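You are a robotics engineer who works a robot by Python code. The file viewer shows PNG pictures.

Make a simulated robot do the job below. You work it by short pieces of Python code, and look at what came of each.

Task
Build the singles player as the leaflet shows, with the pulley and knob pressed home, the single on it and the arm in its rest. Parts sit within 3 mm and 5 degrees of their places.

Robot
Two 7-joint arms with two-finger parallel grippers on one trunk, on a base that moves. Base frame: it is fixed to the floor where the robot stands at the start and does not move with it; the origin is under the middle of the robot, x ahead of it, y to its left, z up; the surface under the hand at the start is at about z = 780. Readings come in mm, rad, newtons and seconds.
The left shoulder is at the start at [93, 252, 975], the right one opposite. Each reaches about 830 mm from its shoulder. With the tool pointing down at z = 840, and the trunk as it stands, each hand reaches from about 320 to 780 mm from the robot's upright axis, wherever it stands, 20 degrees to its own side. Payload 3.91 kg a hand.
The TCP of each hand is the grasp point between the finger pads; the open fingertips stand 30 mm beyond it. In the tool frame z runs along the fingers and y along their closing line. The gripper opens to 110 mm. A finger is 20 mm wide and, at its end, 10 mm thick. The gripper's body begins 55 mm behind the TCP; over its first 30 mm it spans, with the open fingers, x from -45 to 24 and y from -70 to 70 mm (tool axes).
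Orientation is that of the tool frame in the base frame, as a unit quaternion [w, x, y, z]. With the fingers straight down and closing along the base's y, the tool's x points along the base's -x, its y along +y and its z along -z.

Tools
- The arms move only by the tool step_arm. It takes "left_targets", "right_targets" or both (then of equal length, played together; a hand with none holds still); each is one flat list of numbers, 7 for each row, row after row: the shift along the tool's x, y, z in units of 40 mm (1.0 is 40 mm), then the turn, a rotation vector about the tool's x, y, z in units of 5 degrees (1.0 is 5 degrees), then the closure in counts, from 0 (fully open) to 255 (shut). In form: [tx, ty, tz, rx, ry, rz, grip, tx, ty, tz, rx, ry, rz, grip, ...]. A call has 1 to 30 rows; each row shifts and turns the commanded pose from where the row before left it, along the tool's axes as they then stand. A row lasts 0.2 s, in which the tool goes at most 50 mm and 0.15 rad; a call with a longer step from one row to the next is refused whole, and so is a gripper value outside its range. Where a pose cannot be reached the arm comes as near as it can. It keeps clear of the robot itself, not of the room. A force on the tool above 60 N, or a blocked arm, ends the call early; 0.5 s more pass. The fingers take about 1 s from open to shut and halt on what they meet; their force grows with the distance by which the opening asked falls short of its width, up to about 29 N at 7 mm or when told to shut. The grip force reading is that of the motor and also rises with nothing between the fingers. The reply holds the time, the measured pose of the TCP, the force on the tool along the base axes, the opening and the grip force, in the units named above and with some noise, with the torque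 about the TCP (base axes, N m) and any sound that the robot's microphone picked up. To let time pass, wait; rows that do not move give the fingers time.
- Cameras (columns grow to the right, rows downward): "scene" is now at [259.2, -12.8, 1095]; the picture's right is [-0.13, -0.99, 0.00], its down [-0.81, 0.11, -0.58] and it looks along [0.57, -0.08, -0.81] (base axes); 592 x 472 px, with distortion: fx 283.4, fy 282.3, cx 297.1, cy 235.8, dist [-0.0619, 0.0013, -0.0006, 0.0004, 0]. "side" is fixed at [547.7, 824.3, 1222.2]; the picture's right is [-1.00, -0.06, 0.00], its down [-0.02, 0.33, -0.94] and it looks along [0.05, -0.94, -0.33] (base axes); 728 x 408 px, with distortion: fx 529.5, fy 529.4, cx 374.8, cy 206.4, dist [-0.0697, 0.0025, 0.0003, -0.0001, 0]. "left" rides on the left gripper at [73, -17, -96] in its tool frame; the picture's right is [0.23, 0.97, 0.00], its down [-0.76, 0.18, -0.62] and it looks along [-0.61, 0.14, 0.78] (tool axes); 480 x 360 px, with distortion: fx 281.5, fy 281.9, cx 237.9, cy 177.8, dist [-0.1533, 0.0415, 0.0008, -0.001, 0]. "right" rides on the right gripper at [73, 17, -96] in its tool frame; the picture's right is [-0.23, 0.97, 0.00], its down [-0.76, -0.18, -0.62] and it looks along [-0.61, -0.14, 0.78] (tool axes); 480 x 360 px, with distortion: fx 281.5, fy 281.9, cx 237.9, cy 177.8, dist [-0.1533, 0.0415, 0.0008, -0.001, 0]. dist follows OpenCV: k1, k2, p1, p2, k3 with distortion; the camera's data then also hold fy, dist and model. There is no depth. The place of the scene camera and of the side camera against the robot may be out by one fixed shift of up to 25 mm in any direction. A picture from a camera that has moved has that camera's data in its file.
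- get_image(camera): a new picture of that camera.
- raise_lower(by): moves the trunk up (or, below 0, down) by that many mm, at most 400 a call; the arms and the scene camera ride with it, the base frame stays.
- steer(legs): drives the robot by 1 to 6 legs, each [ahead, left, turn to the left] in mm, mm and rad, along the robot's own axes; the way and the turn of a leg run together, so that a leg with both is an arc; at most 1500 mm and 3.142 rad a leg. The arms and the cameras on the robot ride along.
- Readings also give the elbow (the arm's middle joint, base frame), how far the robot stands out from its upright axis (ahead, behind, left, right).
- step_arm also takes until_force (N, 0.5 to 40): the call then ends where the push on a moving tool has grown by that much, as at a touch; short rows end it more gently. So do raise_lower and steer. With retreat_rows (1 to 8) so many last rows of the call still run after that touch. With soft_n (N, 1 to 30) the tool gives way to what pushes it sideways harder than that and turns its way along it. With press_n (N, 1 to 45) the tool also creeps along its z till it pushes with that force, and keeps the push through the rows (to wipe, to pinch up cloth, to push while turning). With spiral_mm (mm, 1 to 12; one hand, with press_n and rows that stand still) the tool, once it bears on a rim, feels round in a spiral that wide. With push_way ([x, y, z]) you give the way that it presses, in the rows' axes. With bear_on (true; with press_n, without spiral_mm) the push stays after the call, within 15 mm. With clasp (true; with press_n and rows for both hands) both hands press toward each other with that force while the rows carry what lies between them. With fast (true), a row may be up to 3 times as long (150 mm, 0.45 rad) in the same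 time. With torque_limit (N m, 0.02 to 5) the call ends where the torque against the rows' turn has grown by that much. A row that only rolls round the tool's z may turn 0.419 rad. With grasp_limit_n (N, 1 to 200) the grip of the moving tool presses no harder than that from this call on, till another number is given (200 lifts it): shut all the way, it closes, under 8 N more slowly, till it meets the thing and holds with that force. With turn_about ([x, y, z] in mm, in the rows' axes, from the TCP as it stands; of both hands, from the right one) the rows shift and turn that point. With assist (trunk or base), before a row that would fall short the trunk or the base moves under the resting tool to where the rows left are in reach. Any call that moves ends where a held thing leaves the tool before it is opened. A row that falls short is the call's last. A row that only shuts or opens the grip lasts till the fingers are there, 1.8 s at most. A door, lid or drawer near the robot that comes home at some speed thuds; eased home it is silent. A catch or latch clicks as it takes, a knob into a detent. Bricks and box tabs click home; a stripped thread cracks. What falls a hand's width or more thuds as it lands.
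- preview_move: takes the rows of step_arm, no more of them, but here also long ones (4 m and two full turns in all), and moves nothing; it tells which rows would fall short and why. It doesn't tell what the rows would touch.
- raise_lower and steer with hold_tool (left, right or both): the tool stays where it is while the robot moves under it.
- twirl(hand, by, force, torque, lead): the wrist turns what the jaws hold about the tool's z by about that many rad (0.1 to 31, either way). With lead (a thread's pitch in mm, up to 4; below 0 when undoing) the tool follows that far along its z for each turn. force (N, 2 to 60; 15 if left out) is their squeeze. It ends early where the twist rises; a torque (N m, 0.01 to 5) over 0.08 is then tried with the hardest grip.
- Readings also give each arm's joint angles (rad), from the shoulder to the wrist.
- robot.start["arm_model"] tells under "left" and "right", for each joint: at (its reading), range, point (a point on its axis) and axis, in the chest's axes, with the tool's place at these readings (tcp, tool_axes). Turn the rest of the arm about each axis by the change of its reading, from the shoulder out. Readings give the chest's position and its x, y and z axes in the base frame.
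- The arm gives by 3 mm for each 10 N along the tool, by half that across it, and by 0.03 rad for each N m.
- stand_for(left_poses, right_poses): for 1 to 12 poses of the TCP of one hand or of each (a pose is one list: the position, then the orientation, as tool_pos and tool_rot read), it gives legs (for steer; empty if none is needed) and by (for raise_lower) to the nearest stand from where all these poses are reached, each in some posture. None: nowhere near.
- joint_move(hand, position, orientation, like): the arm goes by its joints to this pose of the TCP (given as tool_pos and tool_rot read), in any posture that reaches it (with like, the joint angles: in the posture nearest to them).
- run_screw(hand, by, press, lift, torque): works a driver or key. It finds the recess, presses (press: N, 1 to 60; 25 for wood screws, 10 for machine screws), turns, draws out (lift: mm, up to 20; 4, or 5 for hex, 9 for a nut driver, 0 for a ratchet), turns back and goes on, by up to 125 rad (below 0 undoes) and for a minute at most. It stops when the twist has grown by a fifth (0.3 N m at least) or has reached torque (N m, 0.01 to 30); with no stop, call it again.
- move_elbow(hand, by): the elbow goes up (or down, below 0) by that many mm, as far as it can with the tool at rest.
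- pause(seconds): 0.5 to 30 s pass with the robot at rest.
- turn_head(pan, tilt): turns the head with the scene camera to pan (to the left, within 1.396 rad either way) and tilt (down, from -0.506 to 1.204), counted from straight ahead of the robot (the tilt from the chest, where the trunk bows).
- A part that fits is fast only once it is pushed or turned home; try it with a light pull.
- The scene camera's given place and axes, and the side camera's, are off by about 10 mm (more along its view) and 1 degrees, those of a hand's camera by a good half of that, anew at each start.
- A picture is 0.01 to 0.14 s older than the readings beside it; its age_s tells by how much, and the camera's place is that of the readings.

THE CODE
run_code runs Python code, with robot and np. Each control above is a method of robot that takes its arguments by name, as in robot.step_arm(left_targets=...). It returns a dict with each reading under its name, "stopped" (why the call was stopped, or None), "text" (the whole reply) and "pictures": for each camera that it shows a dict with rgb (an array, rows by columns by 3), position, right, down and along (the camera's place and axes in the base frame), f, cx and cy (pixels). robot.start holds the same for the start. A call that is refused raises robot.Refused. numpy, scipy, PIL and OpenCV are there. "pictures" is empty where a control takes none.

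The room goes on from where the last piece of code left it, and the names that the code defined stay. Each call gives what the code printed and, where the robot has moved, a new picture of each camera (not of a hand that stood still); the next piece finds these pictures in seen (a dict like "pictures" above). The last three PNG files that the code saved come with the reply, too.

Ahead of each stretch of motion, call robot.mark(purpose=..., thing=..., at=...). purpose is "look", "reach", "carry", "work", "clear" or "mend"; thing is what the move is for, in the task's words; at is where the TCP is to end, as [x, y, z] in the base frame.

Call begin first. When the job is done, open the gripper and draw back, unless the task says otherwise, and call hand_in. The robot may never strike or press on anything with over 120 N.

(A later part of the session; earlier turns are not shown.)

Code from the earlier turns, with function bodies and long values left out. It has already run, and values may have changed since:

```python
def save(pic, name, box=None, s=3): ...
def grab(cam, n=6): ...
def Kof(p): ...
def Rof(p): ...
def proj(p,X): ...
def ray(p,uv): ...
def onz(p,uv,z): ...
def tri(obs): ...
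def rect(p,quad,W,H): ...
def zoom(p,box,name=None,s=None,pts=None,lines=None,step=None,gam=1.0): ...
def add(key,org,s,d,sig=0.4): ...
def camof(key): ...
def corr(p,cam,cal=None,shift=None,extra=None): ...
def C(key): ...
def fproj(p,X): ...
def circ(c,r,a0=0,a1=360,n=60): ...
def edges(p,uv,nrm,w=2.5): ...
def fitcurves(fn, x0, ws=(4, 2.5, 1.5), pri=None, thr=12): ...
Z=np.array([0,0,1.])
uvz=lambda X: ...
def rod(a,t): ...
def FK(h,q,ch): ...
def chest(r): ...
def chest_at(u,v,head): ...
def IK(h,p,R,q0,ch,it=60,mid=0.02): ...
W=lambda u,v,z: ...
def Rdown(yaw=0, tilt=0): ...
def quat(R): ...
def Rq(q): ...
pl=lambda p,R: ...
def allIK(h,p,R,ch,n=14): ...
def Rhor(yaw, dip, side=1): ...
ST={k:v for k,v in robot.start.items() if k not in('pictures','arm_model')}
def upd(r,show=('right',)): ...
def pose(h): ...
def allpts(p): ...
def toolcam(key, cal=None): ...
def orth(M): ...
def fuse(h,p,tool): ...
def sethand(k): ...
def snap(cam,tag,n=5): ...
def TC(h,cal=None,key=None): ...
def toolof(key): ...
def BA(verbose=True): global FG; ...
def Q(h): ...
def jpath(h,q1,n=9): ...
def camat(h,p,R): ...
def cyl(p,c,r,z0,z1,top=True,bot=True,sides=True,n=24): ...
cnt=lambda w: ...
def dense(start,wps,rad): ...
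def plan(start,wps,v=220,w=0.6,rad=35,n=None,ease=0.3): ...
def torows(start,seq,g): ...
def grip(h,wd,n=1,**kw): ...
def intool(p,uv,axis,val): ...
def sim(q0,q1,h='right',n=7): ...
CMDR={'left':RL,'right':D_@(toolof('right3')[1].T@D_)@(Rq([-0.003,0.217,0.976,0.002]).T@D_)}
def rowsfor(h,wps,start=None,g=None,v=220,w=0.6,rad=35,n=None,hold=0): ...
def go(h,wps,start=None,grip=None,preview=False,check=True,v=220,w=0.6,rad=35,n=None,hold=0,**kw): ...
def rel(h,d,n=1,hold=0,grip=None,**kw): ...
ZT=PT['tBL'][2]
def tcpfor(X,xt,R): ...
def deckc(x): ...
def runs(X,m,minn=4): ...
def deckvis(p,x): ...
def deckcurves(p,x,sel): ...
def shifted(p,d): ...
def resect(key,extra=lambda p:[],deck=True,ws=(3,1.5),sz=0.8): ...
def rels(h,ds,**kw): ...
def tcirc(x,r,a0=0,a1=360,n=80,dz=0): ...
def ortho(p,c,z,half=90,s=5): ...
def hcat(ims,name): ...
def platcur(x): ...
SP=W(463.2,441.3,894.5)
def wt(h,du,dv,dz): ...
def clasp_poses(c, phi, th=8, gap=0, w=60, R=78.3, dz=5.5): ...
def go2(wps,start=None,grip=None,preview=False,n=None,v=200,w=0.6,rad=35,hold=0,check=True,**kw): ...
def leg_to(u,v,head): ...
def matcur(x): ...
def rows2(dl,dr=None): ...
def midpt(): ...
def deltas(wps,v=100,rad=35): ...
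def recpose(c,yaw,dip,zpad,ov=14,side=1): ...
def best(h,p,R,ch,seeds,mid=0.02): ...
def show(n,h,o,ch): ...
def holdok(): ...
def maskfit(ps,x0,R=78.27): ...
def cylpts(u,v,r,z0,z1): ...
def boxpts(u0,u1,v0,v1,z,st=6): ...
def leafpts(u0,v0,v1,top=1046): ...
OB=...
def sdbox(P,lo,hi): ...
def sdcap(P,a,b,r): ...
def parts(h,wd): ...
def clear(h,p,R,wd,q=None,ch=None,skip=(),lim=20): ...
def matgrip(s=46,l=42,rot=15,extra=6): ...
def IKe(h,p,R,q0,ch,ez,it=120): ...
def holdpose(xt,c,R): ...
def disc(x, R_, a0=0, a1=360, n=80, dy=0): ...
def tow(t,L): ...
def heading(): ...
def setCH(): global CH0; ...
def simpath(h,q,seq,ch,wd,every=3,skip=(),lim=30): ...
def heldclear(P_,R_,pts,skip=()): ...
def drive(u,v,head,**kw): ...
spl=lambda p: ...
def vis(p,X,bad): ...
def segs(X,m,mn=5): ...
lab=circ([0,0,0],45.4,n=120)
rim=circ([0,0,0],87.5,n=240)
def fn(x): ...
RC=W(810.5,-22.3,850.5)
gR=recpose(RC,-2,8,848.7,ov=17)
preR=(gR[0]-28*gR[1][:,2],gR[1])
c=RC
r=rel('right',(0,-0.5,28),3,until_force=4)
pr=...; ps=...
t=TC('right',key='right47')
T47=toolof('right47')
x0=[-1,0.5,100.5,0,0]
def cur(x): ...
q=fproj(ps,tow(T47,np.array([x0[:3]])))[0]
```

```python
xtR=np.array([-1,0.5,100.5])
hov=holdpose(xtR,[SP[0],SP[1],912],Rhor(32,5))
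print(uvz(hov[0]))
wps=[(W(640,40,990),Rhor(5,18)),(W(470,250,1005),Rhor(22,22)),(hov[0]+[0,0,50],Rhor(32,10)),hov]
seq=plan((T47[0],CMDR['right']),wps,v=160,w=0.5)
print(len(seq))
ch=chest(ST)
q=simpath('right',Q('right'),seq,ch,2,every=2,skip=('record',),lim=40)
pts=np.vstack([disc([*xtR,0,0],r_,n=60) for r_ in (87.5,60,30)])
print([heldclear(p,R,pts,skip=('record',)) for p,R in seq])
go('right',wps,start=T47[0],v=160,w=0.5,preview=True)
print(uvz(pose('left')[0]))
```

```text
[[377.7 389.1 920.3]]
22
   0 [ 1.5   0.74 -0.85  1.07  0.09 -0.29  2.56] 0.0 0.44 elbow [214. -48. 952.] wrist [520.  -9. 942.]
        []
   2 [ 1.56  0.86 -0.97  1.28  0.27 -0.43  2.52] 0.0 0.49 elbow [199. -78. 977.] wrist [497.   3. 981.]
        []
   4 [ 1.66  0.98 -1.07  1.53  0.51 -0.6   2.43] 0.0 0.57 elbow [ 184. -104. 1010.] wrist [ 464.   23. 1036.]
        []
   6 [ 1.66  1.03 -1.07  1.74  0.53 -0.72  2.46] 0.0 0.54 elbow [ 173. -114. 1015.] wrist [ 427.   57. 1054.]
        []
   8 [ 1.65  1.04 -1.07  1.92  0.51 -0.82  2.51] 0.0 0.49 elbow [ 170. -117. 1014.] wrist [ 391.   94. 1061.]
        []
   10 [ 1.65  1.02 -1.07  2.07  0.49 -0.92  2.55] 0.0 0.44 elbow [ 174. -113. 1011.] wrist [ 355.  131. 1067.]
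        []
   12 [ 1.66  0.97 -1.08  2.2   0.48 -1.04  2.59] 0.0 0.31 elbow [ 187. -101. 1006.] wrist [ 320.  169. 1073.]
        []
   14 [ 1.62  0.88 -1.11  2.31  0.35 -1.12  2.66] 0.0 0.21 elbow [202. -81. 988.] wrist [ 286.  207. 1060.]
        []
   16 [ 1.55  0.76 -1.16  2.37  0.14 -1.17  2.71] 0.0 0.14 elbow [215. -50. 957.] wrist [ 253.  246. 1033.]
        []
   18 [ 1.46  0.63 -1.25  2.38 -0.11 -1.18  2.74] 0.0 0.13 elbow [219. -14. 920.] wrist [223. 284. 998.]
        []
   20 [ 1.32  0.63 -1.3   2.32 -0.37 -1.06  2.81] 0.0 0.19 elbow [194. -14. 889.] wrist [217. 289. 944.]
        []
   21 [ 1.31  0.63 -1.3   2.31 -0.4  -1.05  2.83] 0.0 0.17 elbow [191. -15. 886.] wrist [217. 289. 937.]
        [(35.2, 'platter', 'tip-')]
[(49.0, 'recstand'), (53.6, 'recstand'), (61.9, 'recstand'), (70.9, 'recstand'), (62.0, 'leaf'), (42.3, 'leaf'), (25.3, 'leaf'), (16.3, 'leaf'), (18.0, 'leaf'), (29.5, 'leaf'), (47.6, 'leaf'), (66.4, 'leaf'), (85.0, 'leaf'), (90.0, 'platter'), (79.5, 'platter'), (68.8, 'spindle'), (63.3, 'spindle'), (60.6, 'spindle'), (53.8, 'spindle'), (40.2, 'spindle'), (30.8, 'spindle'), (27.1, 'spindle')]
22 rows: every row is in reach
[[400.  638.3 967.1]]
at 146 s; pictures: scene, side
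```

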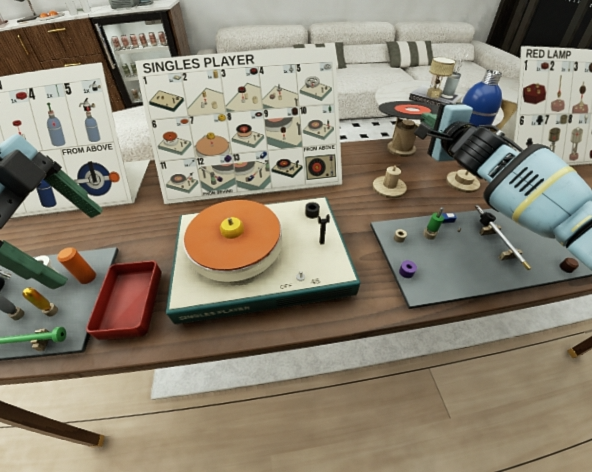

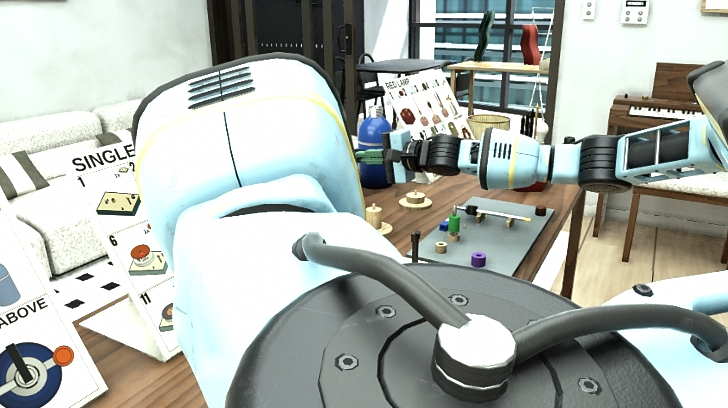

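```python
hov=holdpose(xtR,[SP[0],SP[1],904],Rhor(32,5))
wps=[(W(590,15,985),Rhor(5,16)),(W(440,230,1000),Rhor(22,18)),(hov[0]+[0,0,55],Rhor(32,8)),hov]
seq=plan((T47[0],CMDR['right']),wps,v=160,w=0.5,rad=50)
q=simpath('right',Q('right'),seq,ch,2,every=2,skip=('record',),lim=40)
print([heldclear(p,R,pts,skip=('record',)) for p,R in seq])
go('right',wps,start=T47[0],v=160,w=0.5,rad=50,preview=True)
fin=holdpose(xtR,[SP[0],SP[1],879],Rhor(32,5))
print(uvz(fin[0]),clear('right',*fin,12.5,q=IK('right',*fin,q,ch,it=15,mid=0)[0],skip=('record',),lim=40))
```

```text
0 [ 1.49  0.74 -0.84  1.07  0.08 -0.29  2.56] 0.0 0.44 elbow [212. -49. 951.] wrist [518. -10. 941.]
        []
   2 [ 1.48  0.89 -0.9   1.32  0.2  -0.41  2.55] 0.0 0.45 elbow [186. -85. 967.] wrist [485.  -8. 970.]
        []
   4 [ 1.5   1.06 -0.95  1.6   0.37 -0.54  2.53] 0.0 0.47 elbow [ 152. -123.  996.] wrist [ 436.   -3. 1012.]
        []
   6 [ 1.51  1.17 -0.96  1.84  0.44 -0.64  2.54] 0.0 0.46 elbow [ 130. -141. 1012.] wrist [ 392.   19. 1039.]
        []
   8 [ 1.49  1.18 -0.95  2.01  0.42 -0.74  2.59] 0.0 0.42 elbow [ 125. -144. 1012.] wrist [ 358.   56. 1045.]
        []
   10 [ 1.48  1.16 -0.96  2.16  0.39 -0.84  2.62] 0.0 0.35 elbow [ 130. -140. 1008.] wrist [ 326.   95. 1050.]
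        []
   12 [ 1.49  1.1  -0.97  2.29  0.37 -0.95  2.64] 0.0 0.22 elbow [ 144. -130.  999.] wrist [ 295.  133. 1055.]
        []
   14 [ 1.48  0.99 -1.    2.38  0.29 -1.06  2.66] 0.0 0.13 elbow [ 166. -108.  979.] wrist [ 268.  175. 1050.]
        []
   16 [ 1.44  0.84 -1.06  2.42  0.12 -1.13  2.68] 0.0 0.1 elbow [188. -72. 947.] wrist [ 247.  219. 1029.]
        []
   18 [ 1.39  0.68 -1.14  2.4  -0.06 -1.16  2.68] 0.0 0.11 elbow [203. -29. 913.] wrist [ 228.  265. 1005.]
        []
   20 [ 1.27  0.61 -1.22  2.33 -0.31 -1.06  2.72] 0.0 0.18 elbow [188.  -9. 878.] wrist [218. 289. 953.]
        []
   22 [ 1.22  0.61 -1.23  2.29 -0.41 -1.    2.77] 0.0 0.22 elbow [175. -11. 867.] wrist [217. 289. 929.]
        [(27.2, 'platter', 'tip-'), (38.6, 'deck', 'body')]
[(48.5, 'recstand'), (51.0, 'recstand'), (56.3, 'recstand'), (64.2, 'recstand'), (74.4, 'recstand'), (84.7, 'recstand'), (76.7, 'leaf'), (65.1, 'leaf'), (58.8, 'leaf'), (60.3, 'leaf'), (69.0, 'leaf'), (83.9, 'leaf'), (94.0, 'rest'), (90.2, 'rest'), (87.6, 'platter'), (79.8, 'platter'), (64.8, 'spindle'), (62.0, 'spindle'), (59.2, 'spindle'), (50.6, 'spindle'), (35.8, 'spindle'), (24.0, 'spindle'), (20.3, 'spindle')]
23 rows: every row is in reach
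[[377.7 389.1 887.3]] [(-2.8, 'platter', 'tip-'), (20.1, 'deck', 'body'), (33.7, 'kshaft', 'fin-')]
at 146 s; pictures: scene, side
```

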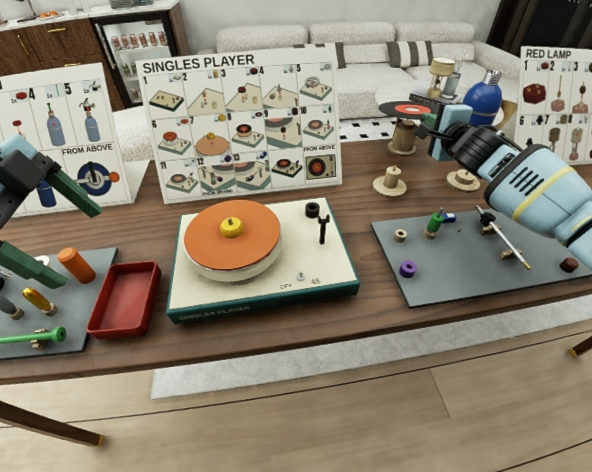

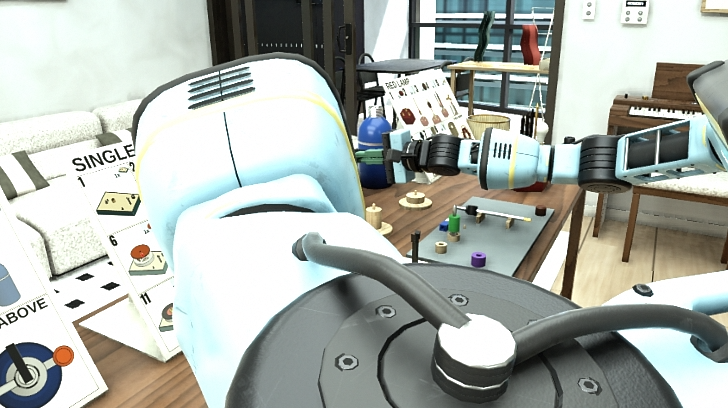

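```python
hov=holdpose(xtR,[SP[0],SP[1],902],Rhor(32,6))
fin=holdpose(xtR,[SP[0],SP[1],880.5],Rhor(32,6))
wps=[(W(590,15,985),Rhor(5,16)),(W(445,230,1000),Rhor(22,18)),(hov[0]+[0,0,55],Rhor(32,9)),hov]
robot.mark(purpose='carry',thing='single',at=[float(a) for a in fin[0]])
r=go('right',wps,start=T47[0],v=160,w=0.5,rad=50)
pr=snap('right',48); ps=snap('scene',48); pl=snap('left',48)
t=TC('right',key='right48'); T48=toolof('right48')
print(uvz(T48[0]),uvz(hov[0]),uvz(tow(T48,xtR[None])))
zoom(t,(100,0,340,200),'a.png',s=4,lines=[fproj(t,l) for l in cur(x0)],gam=0.7)
for p_,nm in((ps,'b.png'),(pl,'c.png')):
    q=fproj(p_,tow(T48,xtR[None]))[0]; h_=70 if p_ is ps else 130
    zoom(p_,(max(0,int(q[0]-h_)),max(0,int(q[1]-h_*.7)),int(q[0]+h_),int(q[1]+h_*.9)),nm,s=int(500/h_),lines=[fproj(p_,tow(T48,l)) for l in cur(x0)],gam=0.7)
```

```text
t 151.3 stopped: None {"right joints allow a turn about the tool's z of": [1.571, -6.283]}
  right uvz [374.5 388.8 912.5] q [0.442, 0.492, 0.557, 0.502] F [ 0.3 -0.4  0. ] T [-0.01, 0.04, -0.03] w 1.1 gf 29.1 j [1.117, 0.581, -1.121, 2.304, -0.361, -0.979, 2.644]
[[375.5 388.4 911.3]] [[377.9 389.2 912. ]] [[460.6 440.9 901.3]]
zoom a.png origin 100 0 scale 4
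zoom b.png origin 158 167 scale 7
zoom c.png origin 132 137 scale 3
at 151 s; pictures: scene, right, side, a.png, b.png, c.png
```

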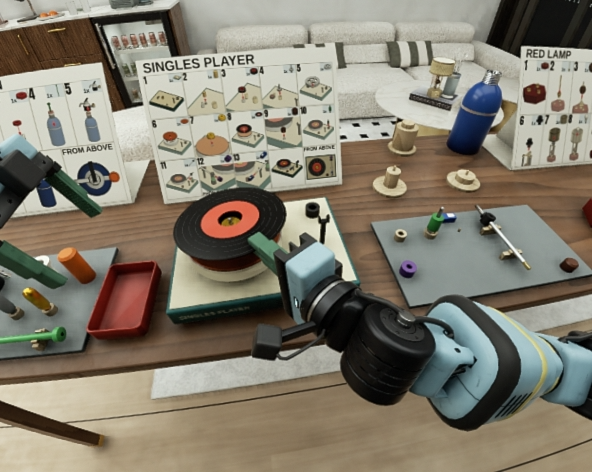

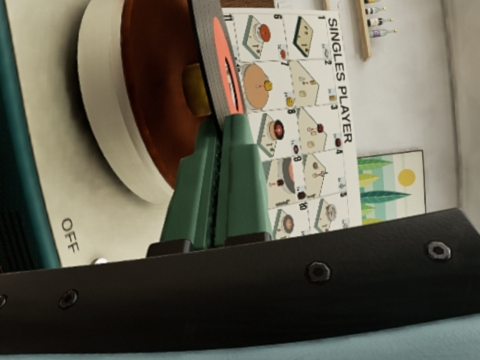

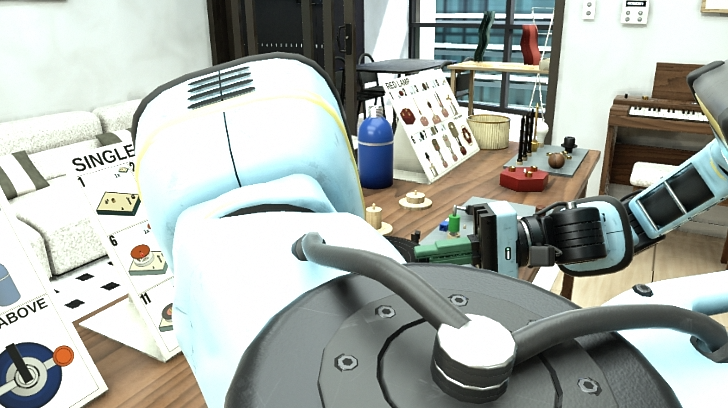

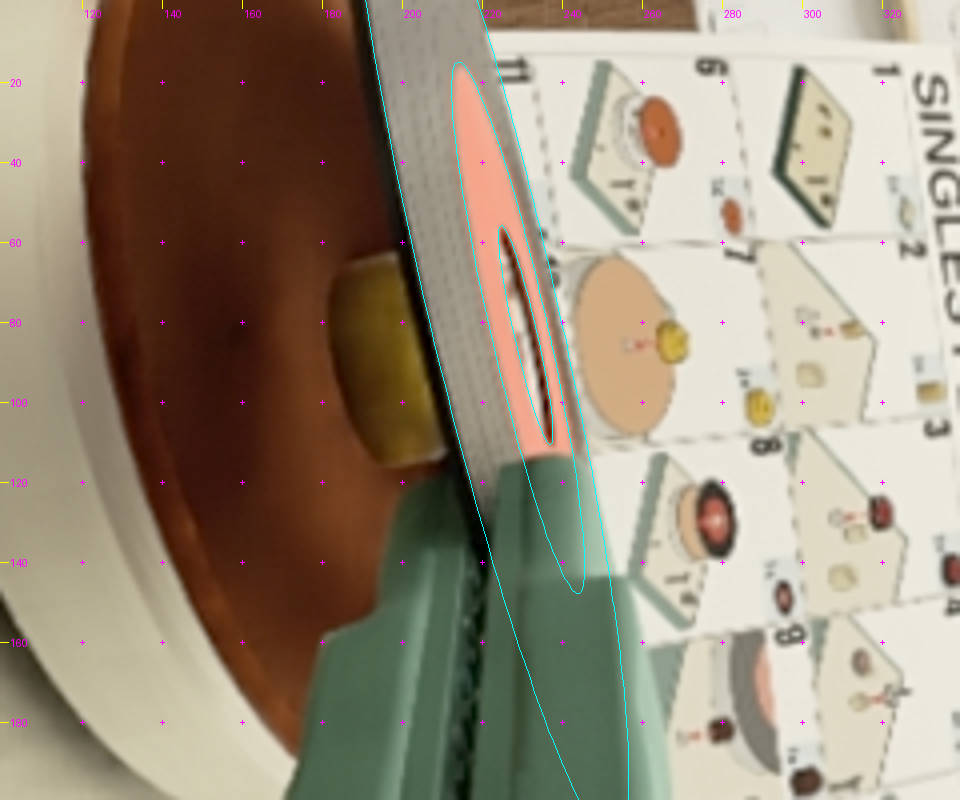

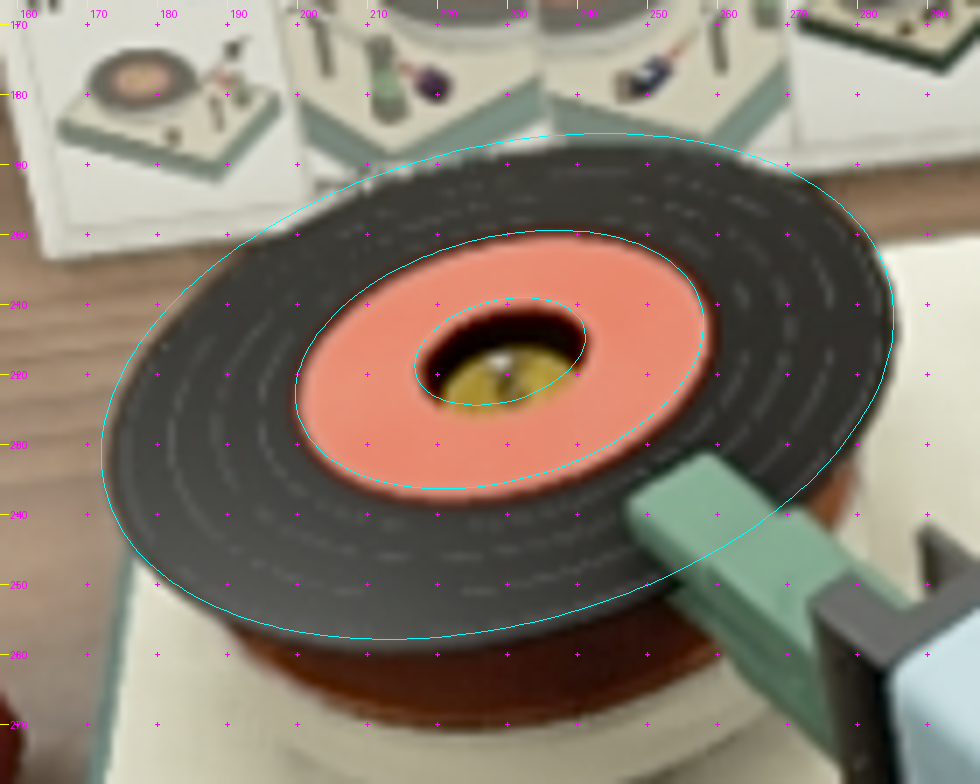

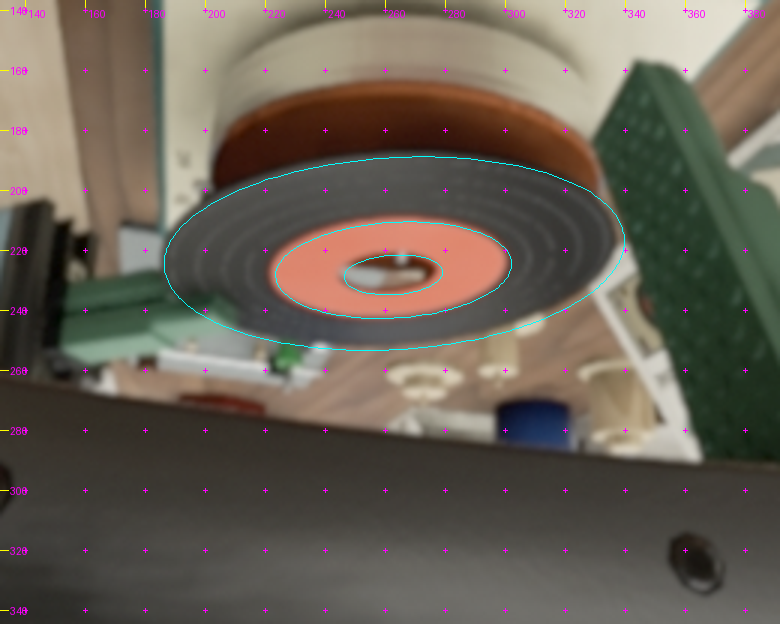

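```python
resect('scene48'); resect('left48')
ps=C('scene48'); pl=C('left48')
c0=tow(T48,xtR[None])[0]
nrm=T48[1][:,1]; rv=np.degrees(np.cross(Z,nrm)); print(rv)
def fn(x): return [(p,tcirc(x,x[5])) for p in (ps,pl)]
xh=fitcurves(fn,[*c0,rv[0],rv[1],45.4],pri=[(3,rv[0],.5),(4,rv[1],.5)])
print(uvz(xh[:3]),uvz(SP))
for p_,nm in((ps,'b.png'),(pl,'c.png')):
    q=fproj(p_,xh[None,:3])[0]; h_=35 if p_ is ps else 45
    zoom(p_,(max(0,int(q[0]-h_)),max(0,int(q[1]-h_*.7)),int(q[0]+h_),int(q[1]+h_*.7)),nm,s=int(450/h_),lines=[fproj(p_,tcirc(xh,r_)) for r_ in (19,xh[5])],pts=list(fproj(p_,SP[None])),gam=0.7)
```

```text
[(1, 69), (2, 9), (2, 27), (3, 40)]
fit [-0.01 -0.45  0.11] n 175 mad 0.1
shift uvz [[ 0.2 -0.4  0.1]]
[(2, 62), (3, 5), (3, 7), (3, 21)]
fit [ 0.2  -1.19  0.36] n 125 mad 0.11
shift uvz [[ 0.7 -1.   0.4]]
[-0.65258097  5.9668924   0.        ]
fit [601.84 204.31 900.65  -0.73   6.03  45.53] n 180 mad 0.19
[[459.1 439.5 900.6]] [[463.2 441.3 894.5]]
zoom b.png origin 194 192 scale 12
zoom c.png origin 215 196 scale 10
at 151 s; pictures: b.png, c.png
```

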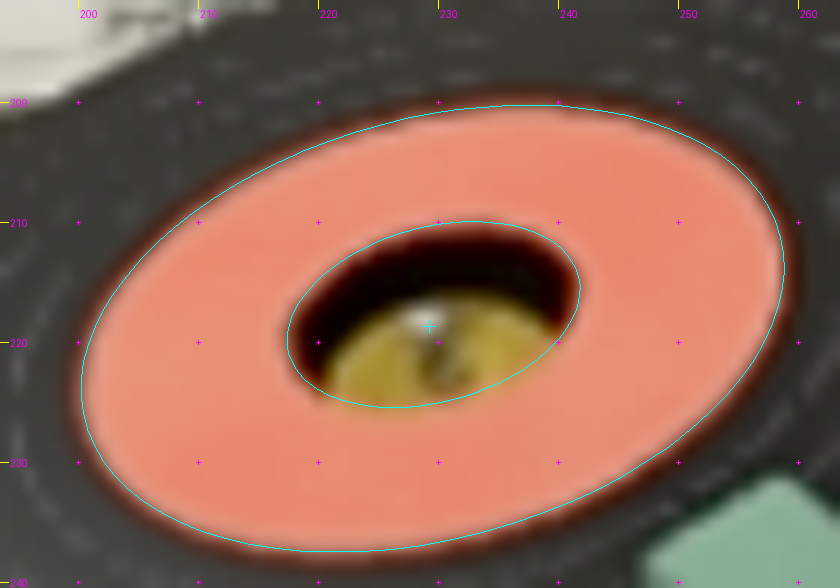

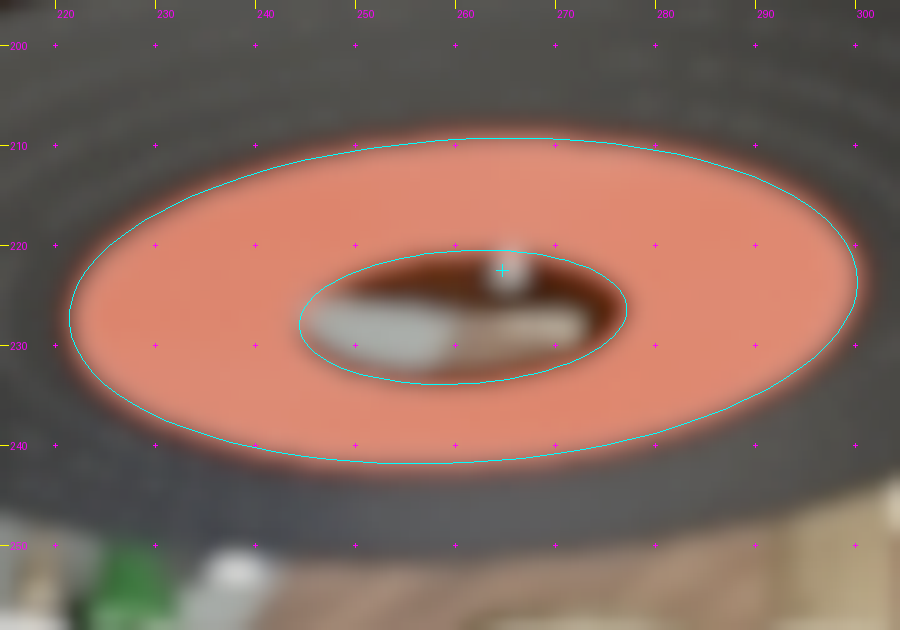

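```python
r=rels('right',[wt('right',2.2,0.9,-3),wt('right',2.1,0.9,-5),wt('right',0,0,-5),wt('right',0,0,-4),wt('right',0,0,-3)],until_force=3.5)
pr=snap('right',49); ps=snap('scene',49); pl=snap('left',49)
resect('scene49'); resect('left49')
ps=C('scene49'); pl=C('left49')
xh=fitcurves(fn,[SP[0],SP[1],880.6,rv[0],rv[1],45.4],pri=[(3,rv[0],.5),(4,rv[1],.5)])
print(uvz(xh[:3]),uvz(SP))
for p_,nm in((ps,'b.png'),(pl,'c.png')):
    q=fproj(p_,xh[None,:3])[0]; h_=70 if p_ is ps else 120
    zoom(p_,(max(0,int(q[0]-h_)),max(0,int(q[1]-h_*.7)),int(q[0]+h_),int(q[1]+h_*.7)),nm,s=int(500/h_),lines=[fproj(p_,tcirc(xh,r_)) for r_ in (19,xh[5])],gam=0.7)
```

```text
t 152.7 stopped: None {"right joints allow a turn about the tool's z of": [1.745, -6.283]}
  right uvz [379.2 390.1 891.4] q [0.442, 0.492, 0.557, 0.502] F [-0.6 -0.6 -0.4] T [0.0, 0.06, -0.03] w 1.1 gf 29.2 j [1.03, 0.555, -1.066, 2.253, -0.394, -0.902, 2.608]
[(1, 65), (2, 6), (2, 7), (2, 29), (3, 39), (3, 7)]
fit [-0.06 -0.58  0.3 ] n 183 mad 0.09
shift uvz [[ 0.2 -0.6  0.3]]
[(2, 32), (2, 28), (3, 11), (3, 13)]
fit [ 0.13 -1.31  0.4 ] n 114 mad 0.13
shift uvz [[ 0.7 -1.1  0.4]]
fit [606.48 203.84 880.63  -0.69   6.01  45.51] n 180 mad 0.1
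[[463.5 441.  880.6]] [[463.2 441.3 894.5]]
zoom b.png origin 160 175 scale 7
zoom c.png origin 145 128 scale 4
at 153 s; pictures: scene, right, side, b.png, c.png
```

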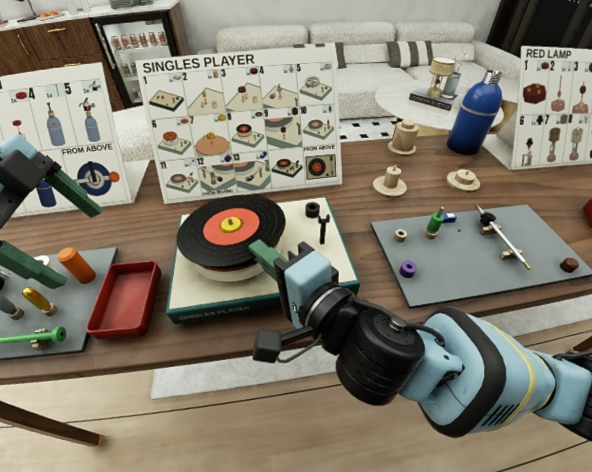

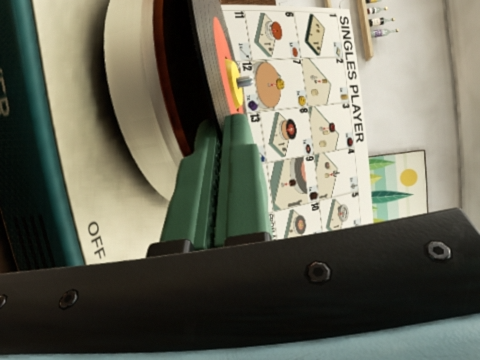

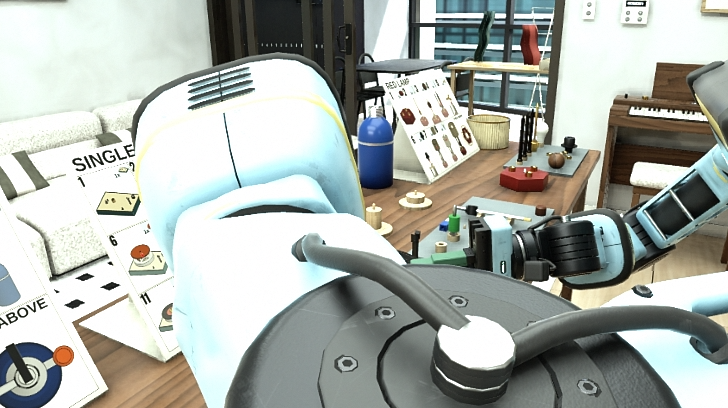

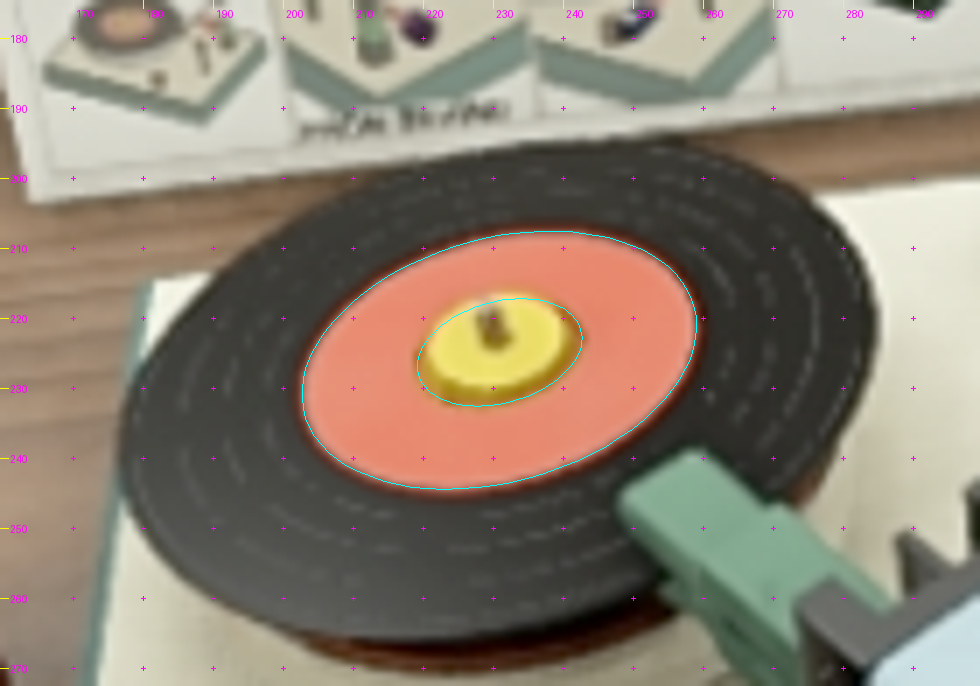

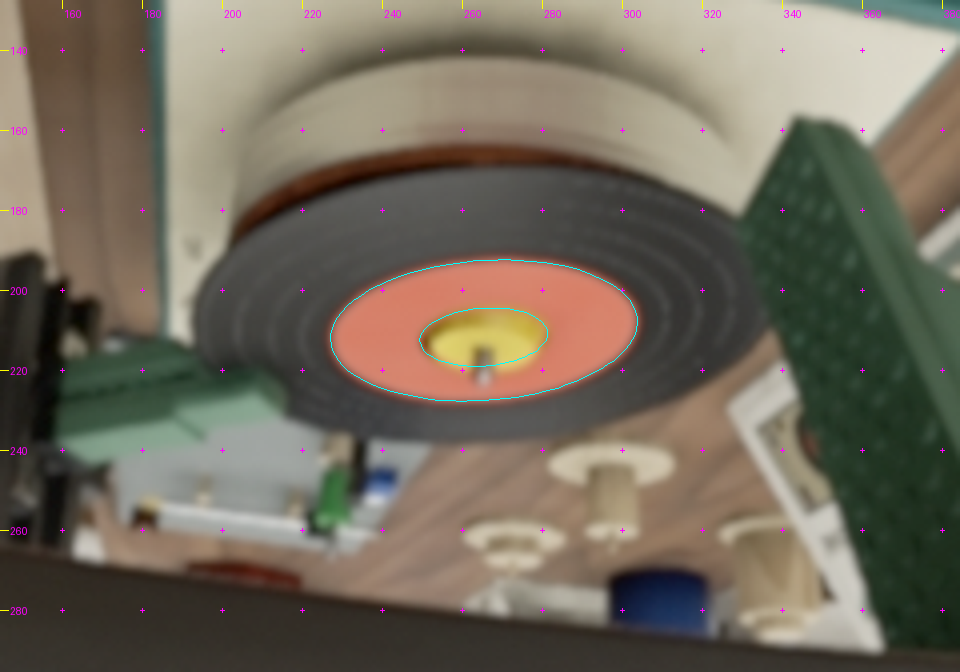

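```python
dback=-Rhor(32,0)[:,2]
robot.mark(purpose='clear',thing='single',at=[float(a) for a in pose('right')[0]+36*dback])
grip('right',12.5)
r=rels('right',[CMDR['right'].T@(dback*d+np.array([0,0,z])) for d,z in ((3,-.5),(5,-.5),(5,-.5),(6,-.5),(9,0),(8,0))])
pr=snap('right',50); ps=snap('scene',50); pl=snap('left',50)
resect('scene50'); resect('left50')
ps=C('scene50'); pl=C('left50')
xh=fitcurves(fn,[SP[0],SP[1],871.2,0,0,45.4],pri=[(5,45.5,.2)])
print(uvz(xh[:3]),uvz(SP))
for p_,nm in((ps,'b.png'),(pl,'c.png')):
    q=fproj(p_,xh[None,:3])[0]; h_=70 if p_ is ps else 120
    zoom(p_,(max(0,int(q[0]-h_)),max(0,int(q[1]-h_*.7)),int(q[0]+h_),int(q[1]+h_*.7)),nm,s=int(500/h_),lines=[fproj(p_,tcirc(xh,r_)) for r_ in (19,xh[5],87.5)],gam=0.7)
```

```text
t 153.5 stopped: None {'left_mean force': [0.13, 0.12, -0.12], 'right_mean force': [0.19, -0.05, -0.42], "right joints allow a turn about the tool's z of": [1.745, -6.283]}
  right uvz [379.1 390.2 891.6] q [0.442, 0.492, 0.557, 0.502] F [-0.5 -1.  -0.1] T [-0.04, 0.0, 0.0] w 12.2 gf 0.3 j [1.03, 0.555, -1.066, 2.253, -0.393, -0.902, 2.608]
t 155.2 stopped: None {"right joints allow a turn about the tool's z of": [1.745, -6.283]}
  right uvz [350.7 371.9 890.3] q [0.442, 0.492, 0.557, 0.502] F [ 0.   0.4 -0.1] T [-0.01, 0.01, -0.03] w 12.2 gf 0.0 j [0.956, 0.623, -1.068, 2.354, -0.447, -0.92, 2.621]
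[(1, 68), (2, 15), (2, 41), (3, 39), (3, 9)]
fit [-0.13 -0.57  0.32] n 187 mad 0.1
shift uvz [[ 0.1 -0.6  0.3]]
[(2, 62), (3, 6)]
fit [ 0.05 -1.31  0.44] n 98 mad 0.14
shift uvz [[ 0.6 -1.2  0.4]]
fit [605.32 204.18 871.49  -0.21   0.15  45.49] n 169 mad 0.1
[[462.3 440.9 871.5]] [[463.2 441.3 894.5]]
zoom b.png origin 162 180 scale 7
zoom c.png origin 144 121 scale 4
at 155 s; pictures: scene, right, side, b.png, c.png
```

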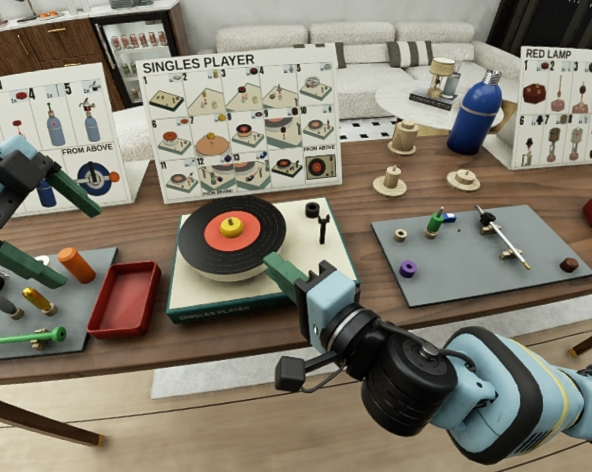

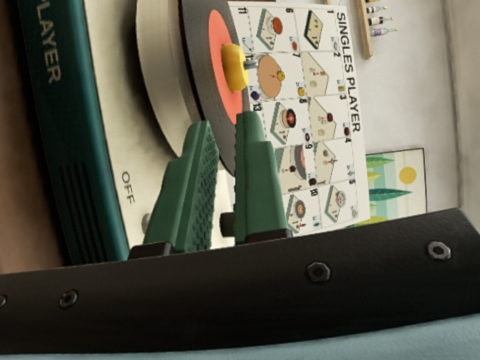

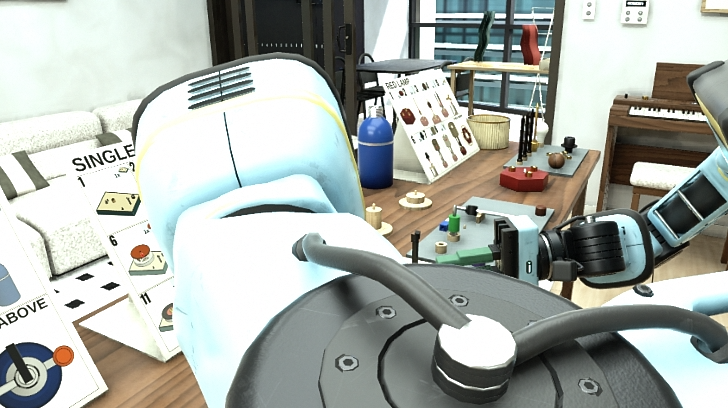

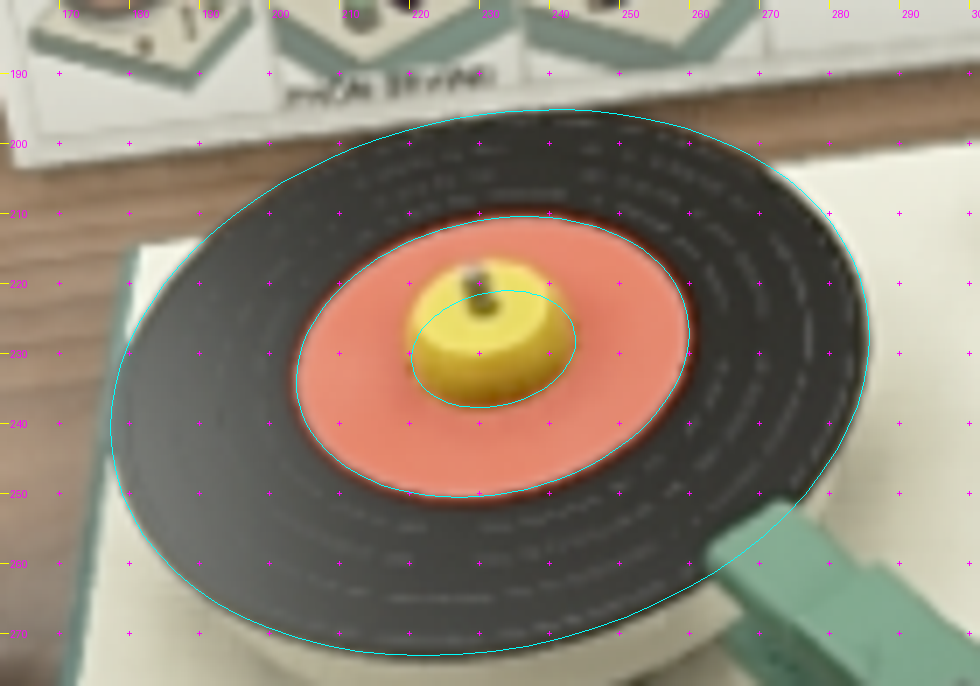

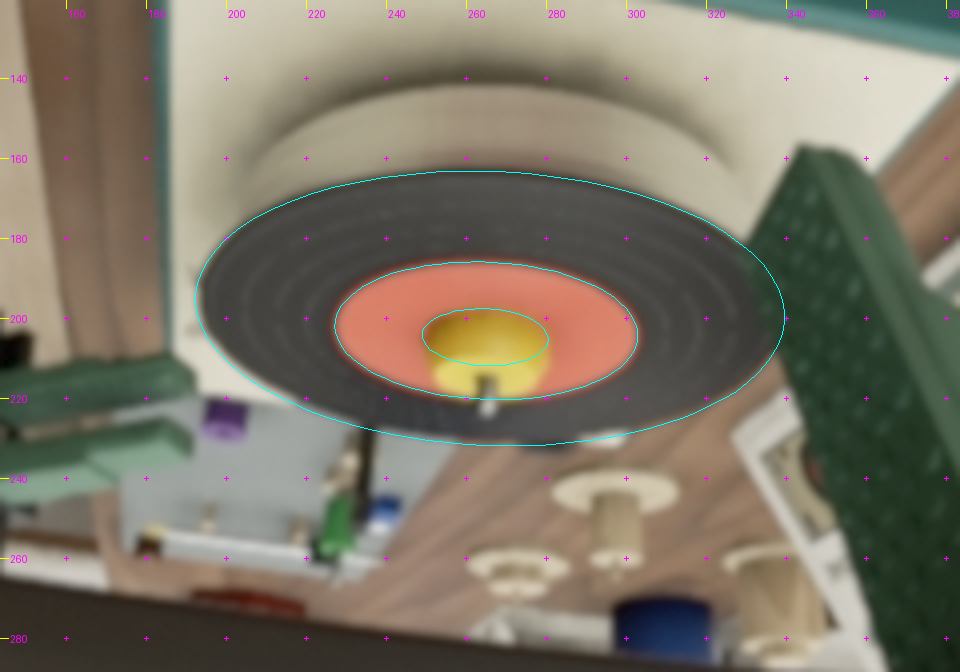

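```python
OB['record']=np.vstack([circ([SP[0],SP[1],z],r_,n=int(r_*2)) for z in (869.3,871.5) for r_ in (87.5,80,70,60,50,40,30,20)])
KN=W(345.5,-157.7,808.7); KS=W(382.9,341.2,841.6)
psd=snap('side',50)
ims=[]
for p_,nm in ((ps,'a.png'),(psd,'b.png')):
    q=fproj(p_,KN[None])[0]
    zoom(p_,(int(q[0]-18),int(q[1]-14),int(q[0]+18),int(q[1]+22)),nm,s=14,lines=[fproj(p_,l) for _,l in cyl(p_,KN,13,ZT,808.7)],gam=0.6)
for yaw in (-52,-30,0,20):
    print(yaw,clear('right',np.r_[KS[:2],864],Rdown(yaw),38,skip=('kshaft',),lim=30))
wps=[(W(335,340,925),Rhor(33,18)),(W(370,230,965),Rhor(36,55)),(W(350,-60,930),Rdown(-45)),(np.r_[KN[:2],872],Rdown(-40))]
seq=plan((toolof('right50')[0],CMDR['right']),wps,v=220,w=0.65,rad=50)
q=simpath('right',Q('right'),seq,ch,40,every=2,lim=40)
go('right',wps,v=220,w=0.65,rad=50,preview=True)
```

```text
zoom a.png origin 554 246 scale 14
zoom b.png origin 522 191 scale 14
-52 [(0.3, 'record', 'fin+'), (7.3, 'platter', 'fin+'), (7.9, 'deck', 'tip+')]
-30 [(0.7, 'record', 'fin+'), (7.8, 'platter', 'fin+'), (7.9, 'deck', 'tip+')]
0 [(3.6, 'record', 'fin+'), (7.9, 'deck', 'tip+'), (10.7, 'platter', 'fin+')]
20 [(7.9, 'deck', 'tip+'), (13.1, 'record', 'fin+'), (20.3, 'platter', 'fin+')]
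   0 [ 0.97  0.63 -1.07  2.38 -0.4  -0.95  2.6 ] 0.0 0.14 elbow [119. -21. 834.] wrist [189. 268. 918.]
        [(21.0, 'record', 'tip-'), (28.1, 'platter', 'tip-'), (28.3, 'deck', 'fin-')]
   2 [ 1.11  0.72 -1.04  2.51 -0.06 -1.15  2.51] 0.0 0.0 elbow [146. -44. 869.] wrist [187. 244. 974.]
        []
   4 [ 1.32  0.84 -0.93  2.51  0.48 -1.3   2.44] 10.9 0.0 elbow [170. -75. 928.] wrist [ 221.  209. 1035.]
        []
   6 [ 1.49  0.94 -0.86  2.44  0.95 -1.39  2.31] 0.0 0.07 elbow [178. -97. 977.] wrist [ 252.  180. 1090.]
        []
   8 [ 1.58  1.06 -0.82  2.3   1.3  -1.49  2.08] 0.0 0.21 elbow [ 159. -124. 1012.] wrist [ 290.  132. 1124.]
        []
   10 [ 1.56  1.24 -0.79  2.2   1.49 -1.54  1.8 ] 0.0 0.32 elbow [ 113. -154. 1037.] wrist [ 310.   64. 1128.]
        []
   12 [ 1.54  1.36 -0.8   2.05  1.56 -1.64  1.52] 0.0 0.36 elbow [  82. -169. 1054.] wrist [ 331.   -1. 1127.]
        []
   14 [ 1.52  1.43 -0.83  1.87  1.55 -1.71  1.24] 0.0 0.29 elbow [  62. -175. 1064.] wrist [ 347.  -67. 1113.]
        []
   16 [ 1.43  1.51 -0.88  1.72  1.53 -1.59  0.97] 0.0 0.42 elbow [  42. -181. 1072.] wrist [ 347. -133. 1076.]
        []
   18 [ 1.41  1.52 -0.91  1.65  1.54 -1.54  0.87] 0.0 0.47 elbow [  38. -181. 1073.] wrist [ 346. -158. 1062.]
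        [(33.7, 'knob', 'tip+')]
19 rows: right hand would fall short: row 4, 5, 6, 7, 8 (row 4: joint 4 at its end (1 is at the shoulder); short by 24.0 mm and 0.122 rad; another posture of the arm reaches the last pose; with assist the robot looks for a place from which the rows are in reach)
at 155 s; pictures: scene, side, a.png, b.png
```

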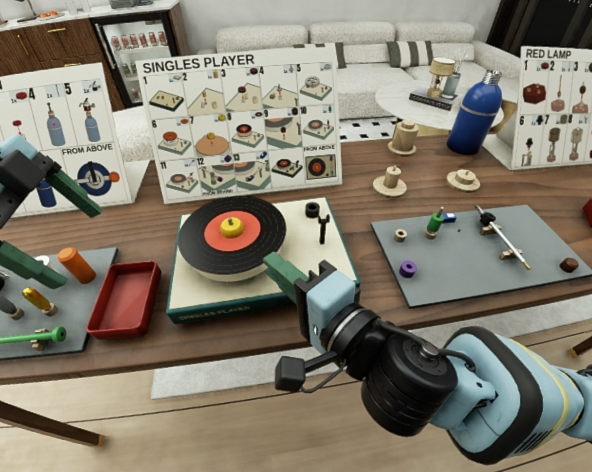

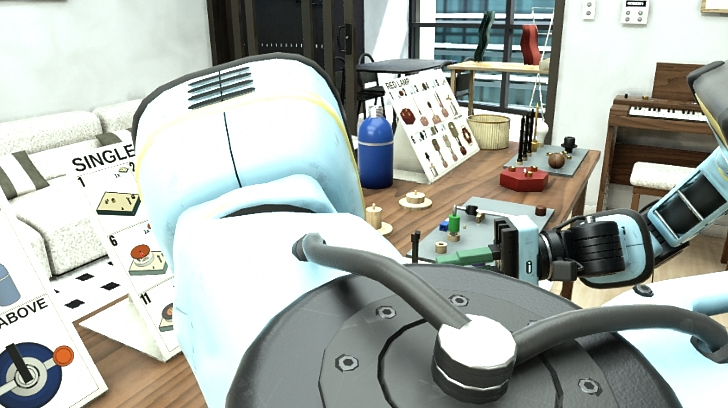

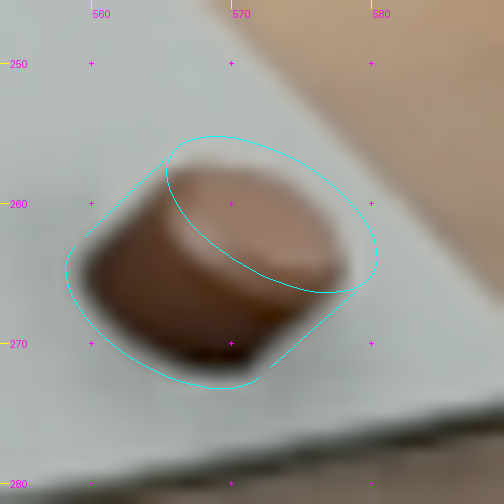

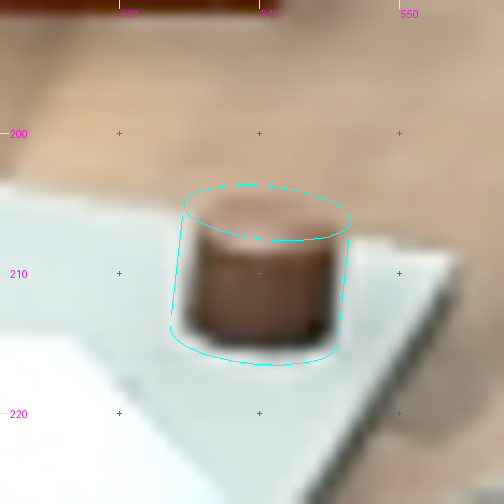

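```python
wps=[(W(358,340,935),Rhor(31,14)),(W(410,200,975),Rhor(36,50)),(W(365,-70,935),Rdown(-40)),(np.r_[KN[:2],868],Rdown(-25))]
seq=plan((toolof('right50')[0],CMDR['right']),wps,v=220,w=0.65,rad=50)
q=simpath('right',Q('right'),seq,ch,30,every=2,lim=40)
go('right',wps,v=220,w=0.65,rad=50,preview=True)
w2=[(np.r_[KN[:2],880],Rdown(-25)),(W(370,60,935),Rdown(0)),(W(383,320,935),Rdown(35)),(np.r_[KS[:2],890],Rdown(35))]
seq=plan((np.r_[KN[:2],822],Rdown(-25)),w2,v=220,w=0.65,rad=50)
q=simpath('right',q,seq,ch,22,every=2,lim=40,skip=('knob',))
```

```text
0 [ 0.98  0.63 -1.06  2.37 -0.4  -0.95  2.6 ] 0.0 0.14 elbow [121. -21. 835.] wrist [192. 267. 920.]
        [(19.3, 'record', 'tip-'), (26.6, 'platter', 'tip-'), (32.7, 'kshaft', 'fin-')]
   2 [ 1.16  0.74 -0.99  2.48  0.01 -1.14  2.52] 0.0 0.03 elbow [154. -50. 882.] wrist [206. 236. 986.]
        []
   4 [ 1.38  0.93 -0.9   2.46  0.59 -1.18  2.4 ] 0.0 0.06 elbow [165. -96. 954.] wrist [ 246.  186. 1051.]
        []
   6 [ 1.56  1.05 -0.87  2.31  1.09 -1.24  2.15] 0.0 0.21 elbow [ 159. -122. 1005.] wrist [ 292.  139. 1103.]
        []
   8 [ 1.62  1.18 -0.86  2.16  1.4  -1.37  1.84] 0.0 0.35 elbow [ 132. -145. 1034.] wrist [ 322.   79. 1129.]
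        []
   10 [ 1.63  1.3  -0.87  2.03  1.55 -1.52  1.55] 0.0 0.48 elbow [ 101. -162. 1052.] wrist [ 340.   16. 1134.]
        []
   12 [ 1.64  1.37 -0.9   1.88  1.57 -1.7   1.27] 0.0 0.31 elbow [  84. -169. 1061.] wrist [ 357.  -43. 1130.]
        []
   14 [ 1.57  1.46 -0.95  1.75  1.53 -1.67  0.91] 0.0 0.34 elbow [  58. -177. 1068.] wrist [ 357. -107. 1097.]
        []
   16 [ 1.49  1.52 -0.99  1.66  1.54 -1.54  0.64] 0.0 0.47 elbow [  40. -181. 1074.] wrist [ 347. -152. 1062.]
        [(33.3, 'knob', 'tip-')]
   17 [ 1.49  1.52 -1.    1.65  1.54 -1.52  0.61] 0.0 0.49 elbow [  38. -181. 1074.] wrist [ 346. -158. 1058.]
        [(29.1, 'knob', 'tip-')]
18 rows: every row is in reach
   0 [ 1.43  1.51 -1.05  1.63  1.52 -1.42  0.61] 0.0 0.59 elbow [  42. -180. 1067.] wrist [ 346. -158. 1019.]
        [(11.3, 'tray', 'tip+'), (19.4, 'table', 'tip+'), (19.4, 'table', 'tip-')]
   2 [ 1.51  1.51 -0.99  1.69  1.54 -1.56  0.63] 0.0 0.45 elbow [  41. -181. 1074.] wrist [ 347. -142. 1068.]
        []
   4 [ 1.57  1.41 -0.95  1.85  1.52 -1.68  0.71] 0.0 0.33 elbow [  69. -174. 1062.] wrist [ 356.  -65. 1093.]
        []
   6 [ 1.64  1.25 -0.93  1.95  1.51 -1.8   0.79] 0.0 0.2 elbow [ 116. -154. 1044.] wrist [ 365.   14. 1113.]
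        []
   8 [ 1.71  1.05 -0.95  1.99  1.5  -1.89  0.84] 0.0 0.11 elbow [ 172. -119. 1029.] wrist [ 372.   96. 1125.]
        []
   10 [ 1.76  0.83 -1.01  1.98  1.47 -1.94  0.84] 0.0 0.07 elbow [ 224.  -69. 1018.] wrist [ 376.  178. 1125.]
        []
   12 [ 1.81  0.6  -1.07  1.91  1.44 -1.95  0.8 ] 0.0 0.06 elbow [ 266.   -5. 1015.] wrist [ 380.  260. 1125.]
        []
   14 [ 1.82  0.42 -1.15  1.8   1.37 -1.91  0.73] 0.0 0.09 elbow [ 288.   52. 1007.] wrist [ 383.  329. 1105.]
        [(36.5, 'record', 'tip+'), (38.9, 'rest', 'fin-')]
   16 [ 1.79  0.4  -1.18  1.78  1.32 -1.87  0.73] 0.0 0.13 elbow [287.  60. 995.] wrist [ 383.  341. 1080.]
        [(19.3, 'kshaft', 'tip-'), (25.9, 'record', 'tip+'), (33.1, 'platter', 'tip+')]
at 155 s; pictures: scene, side
```

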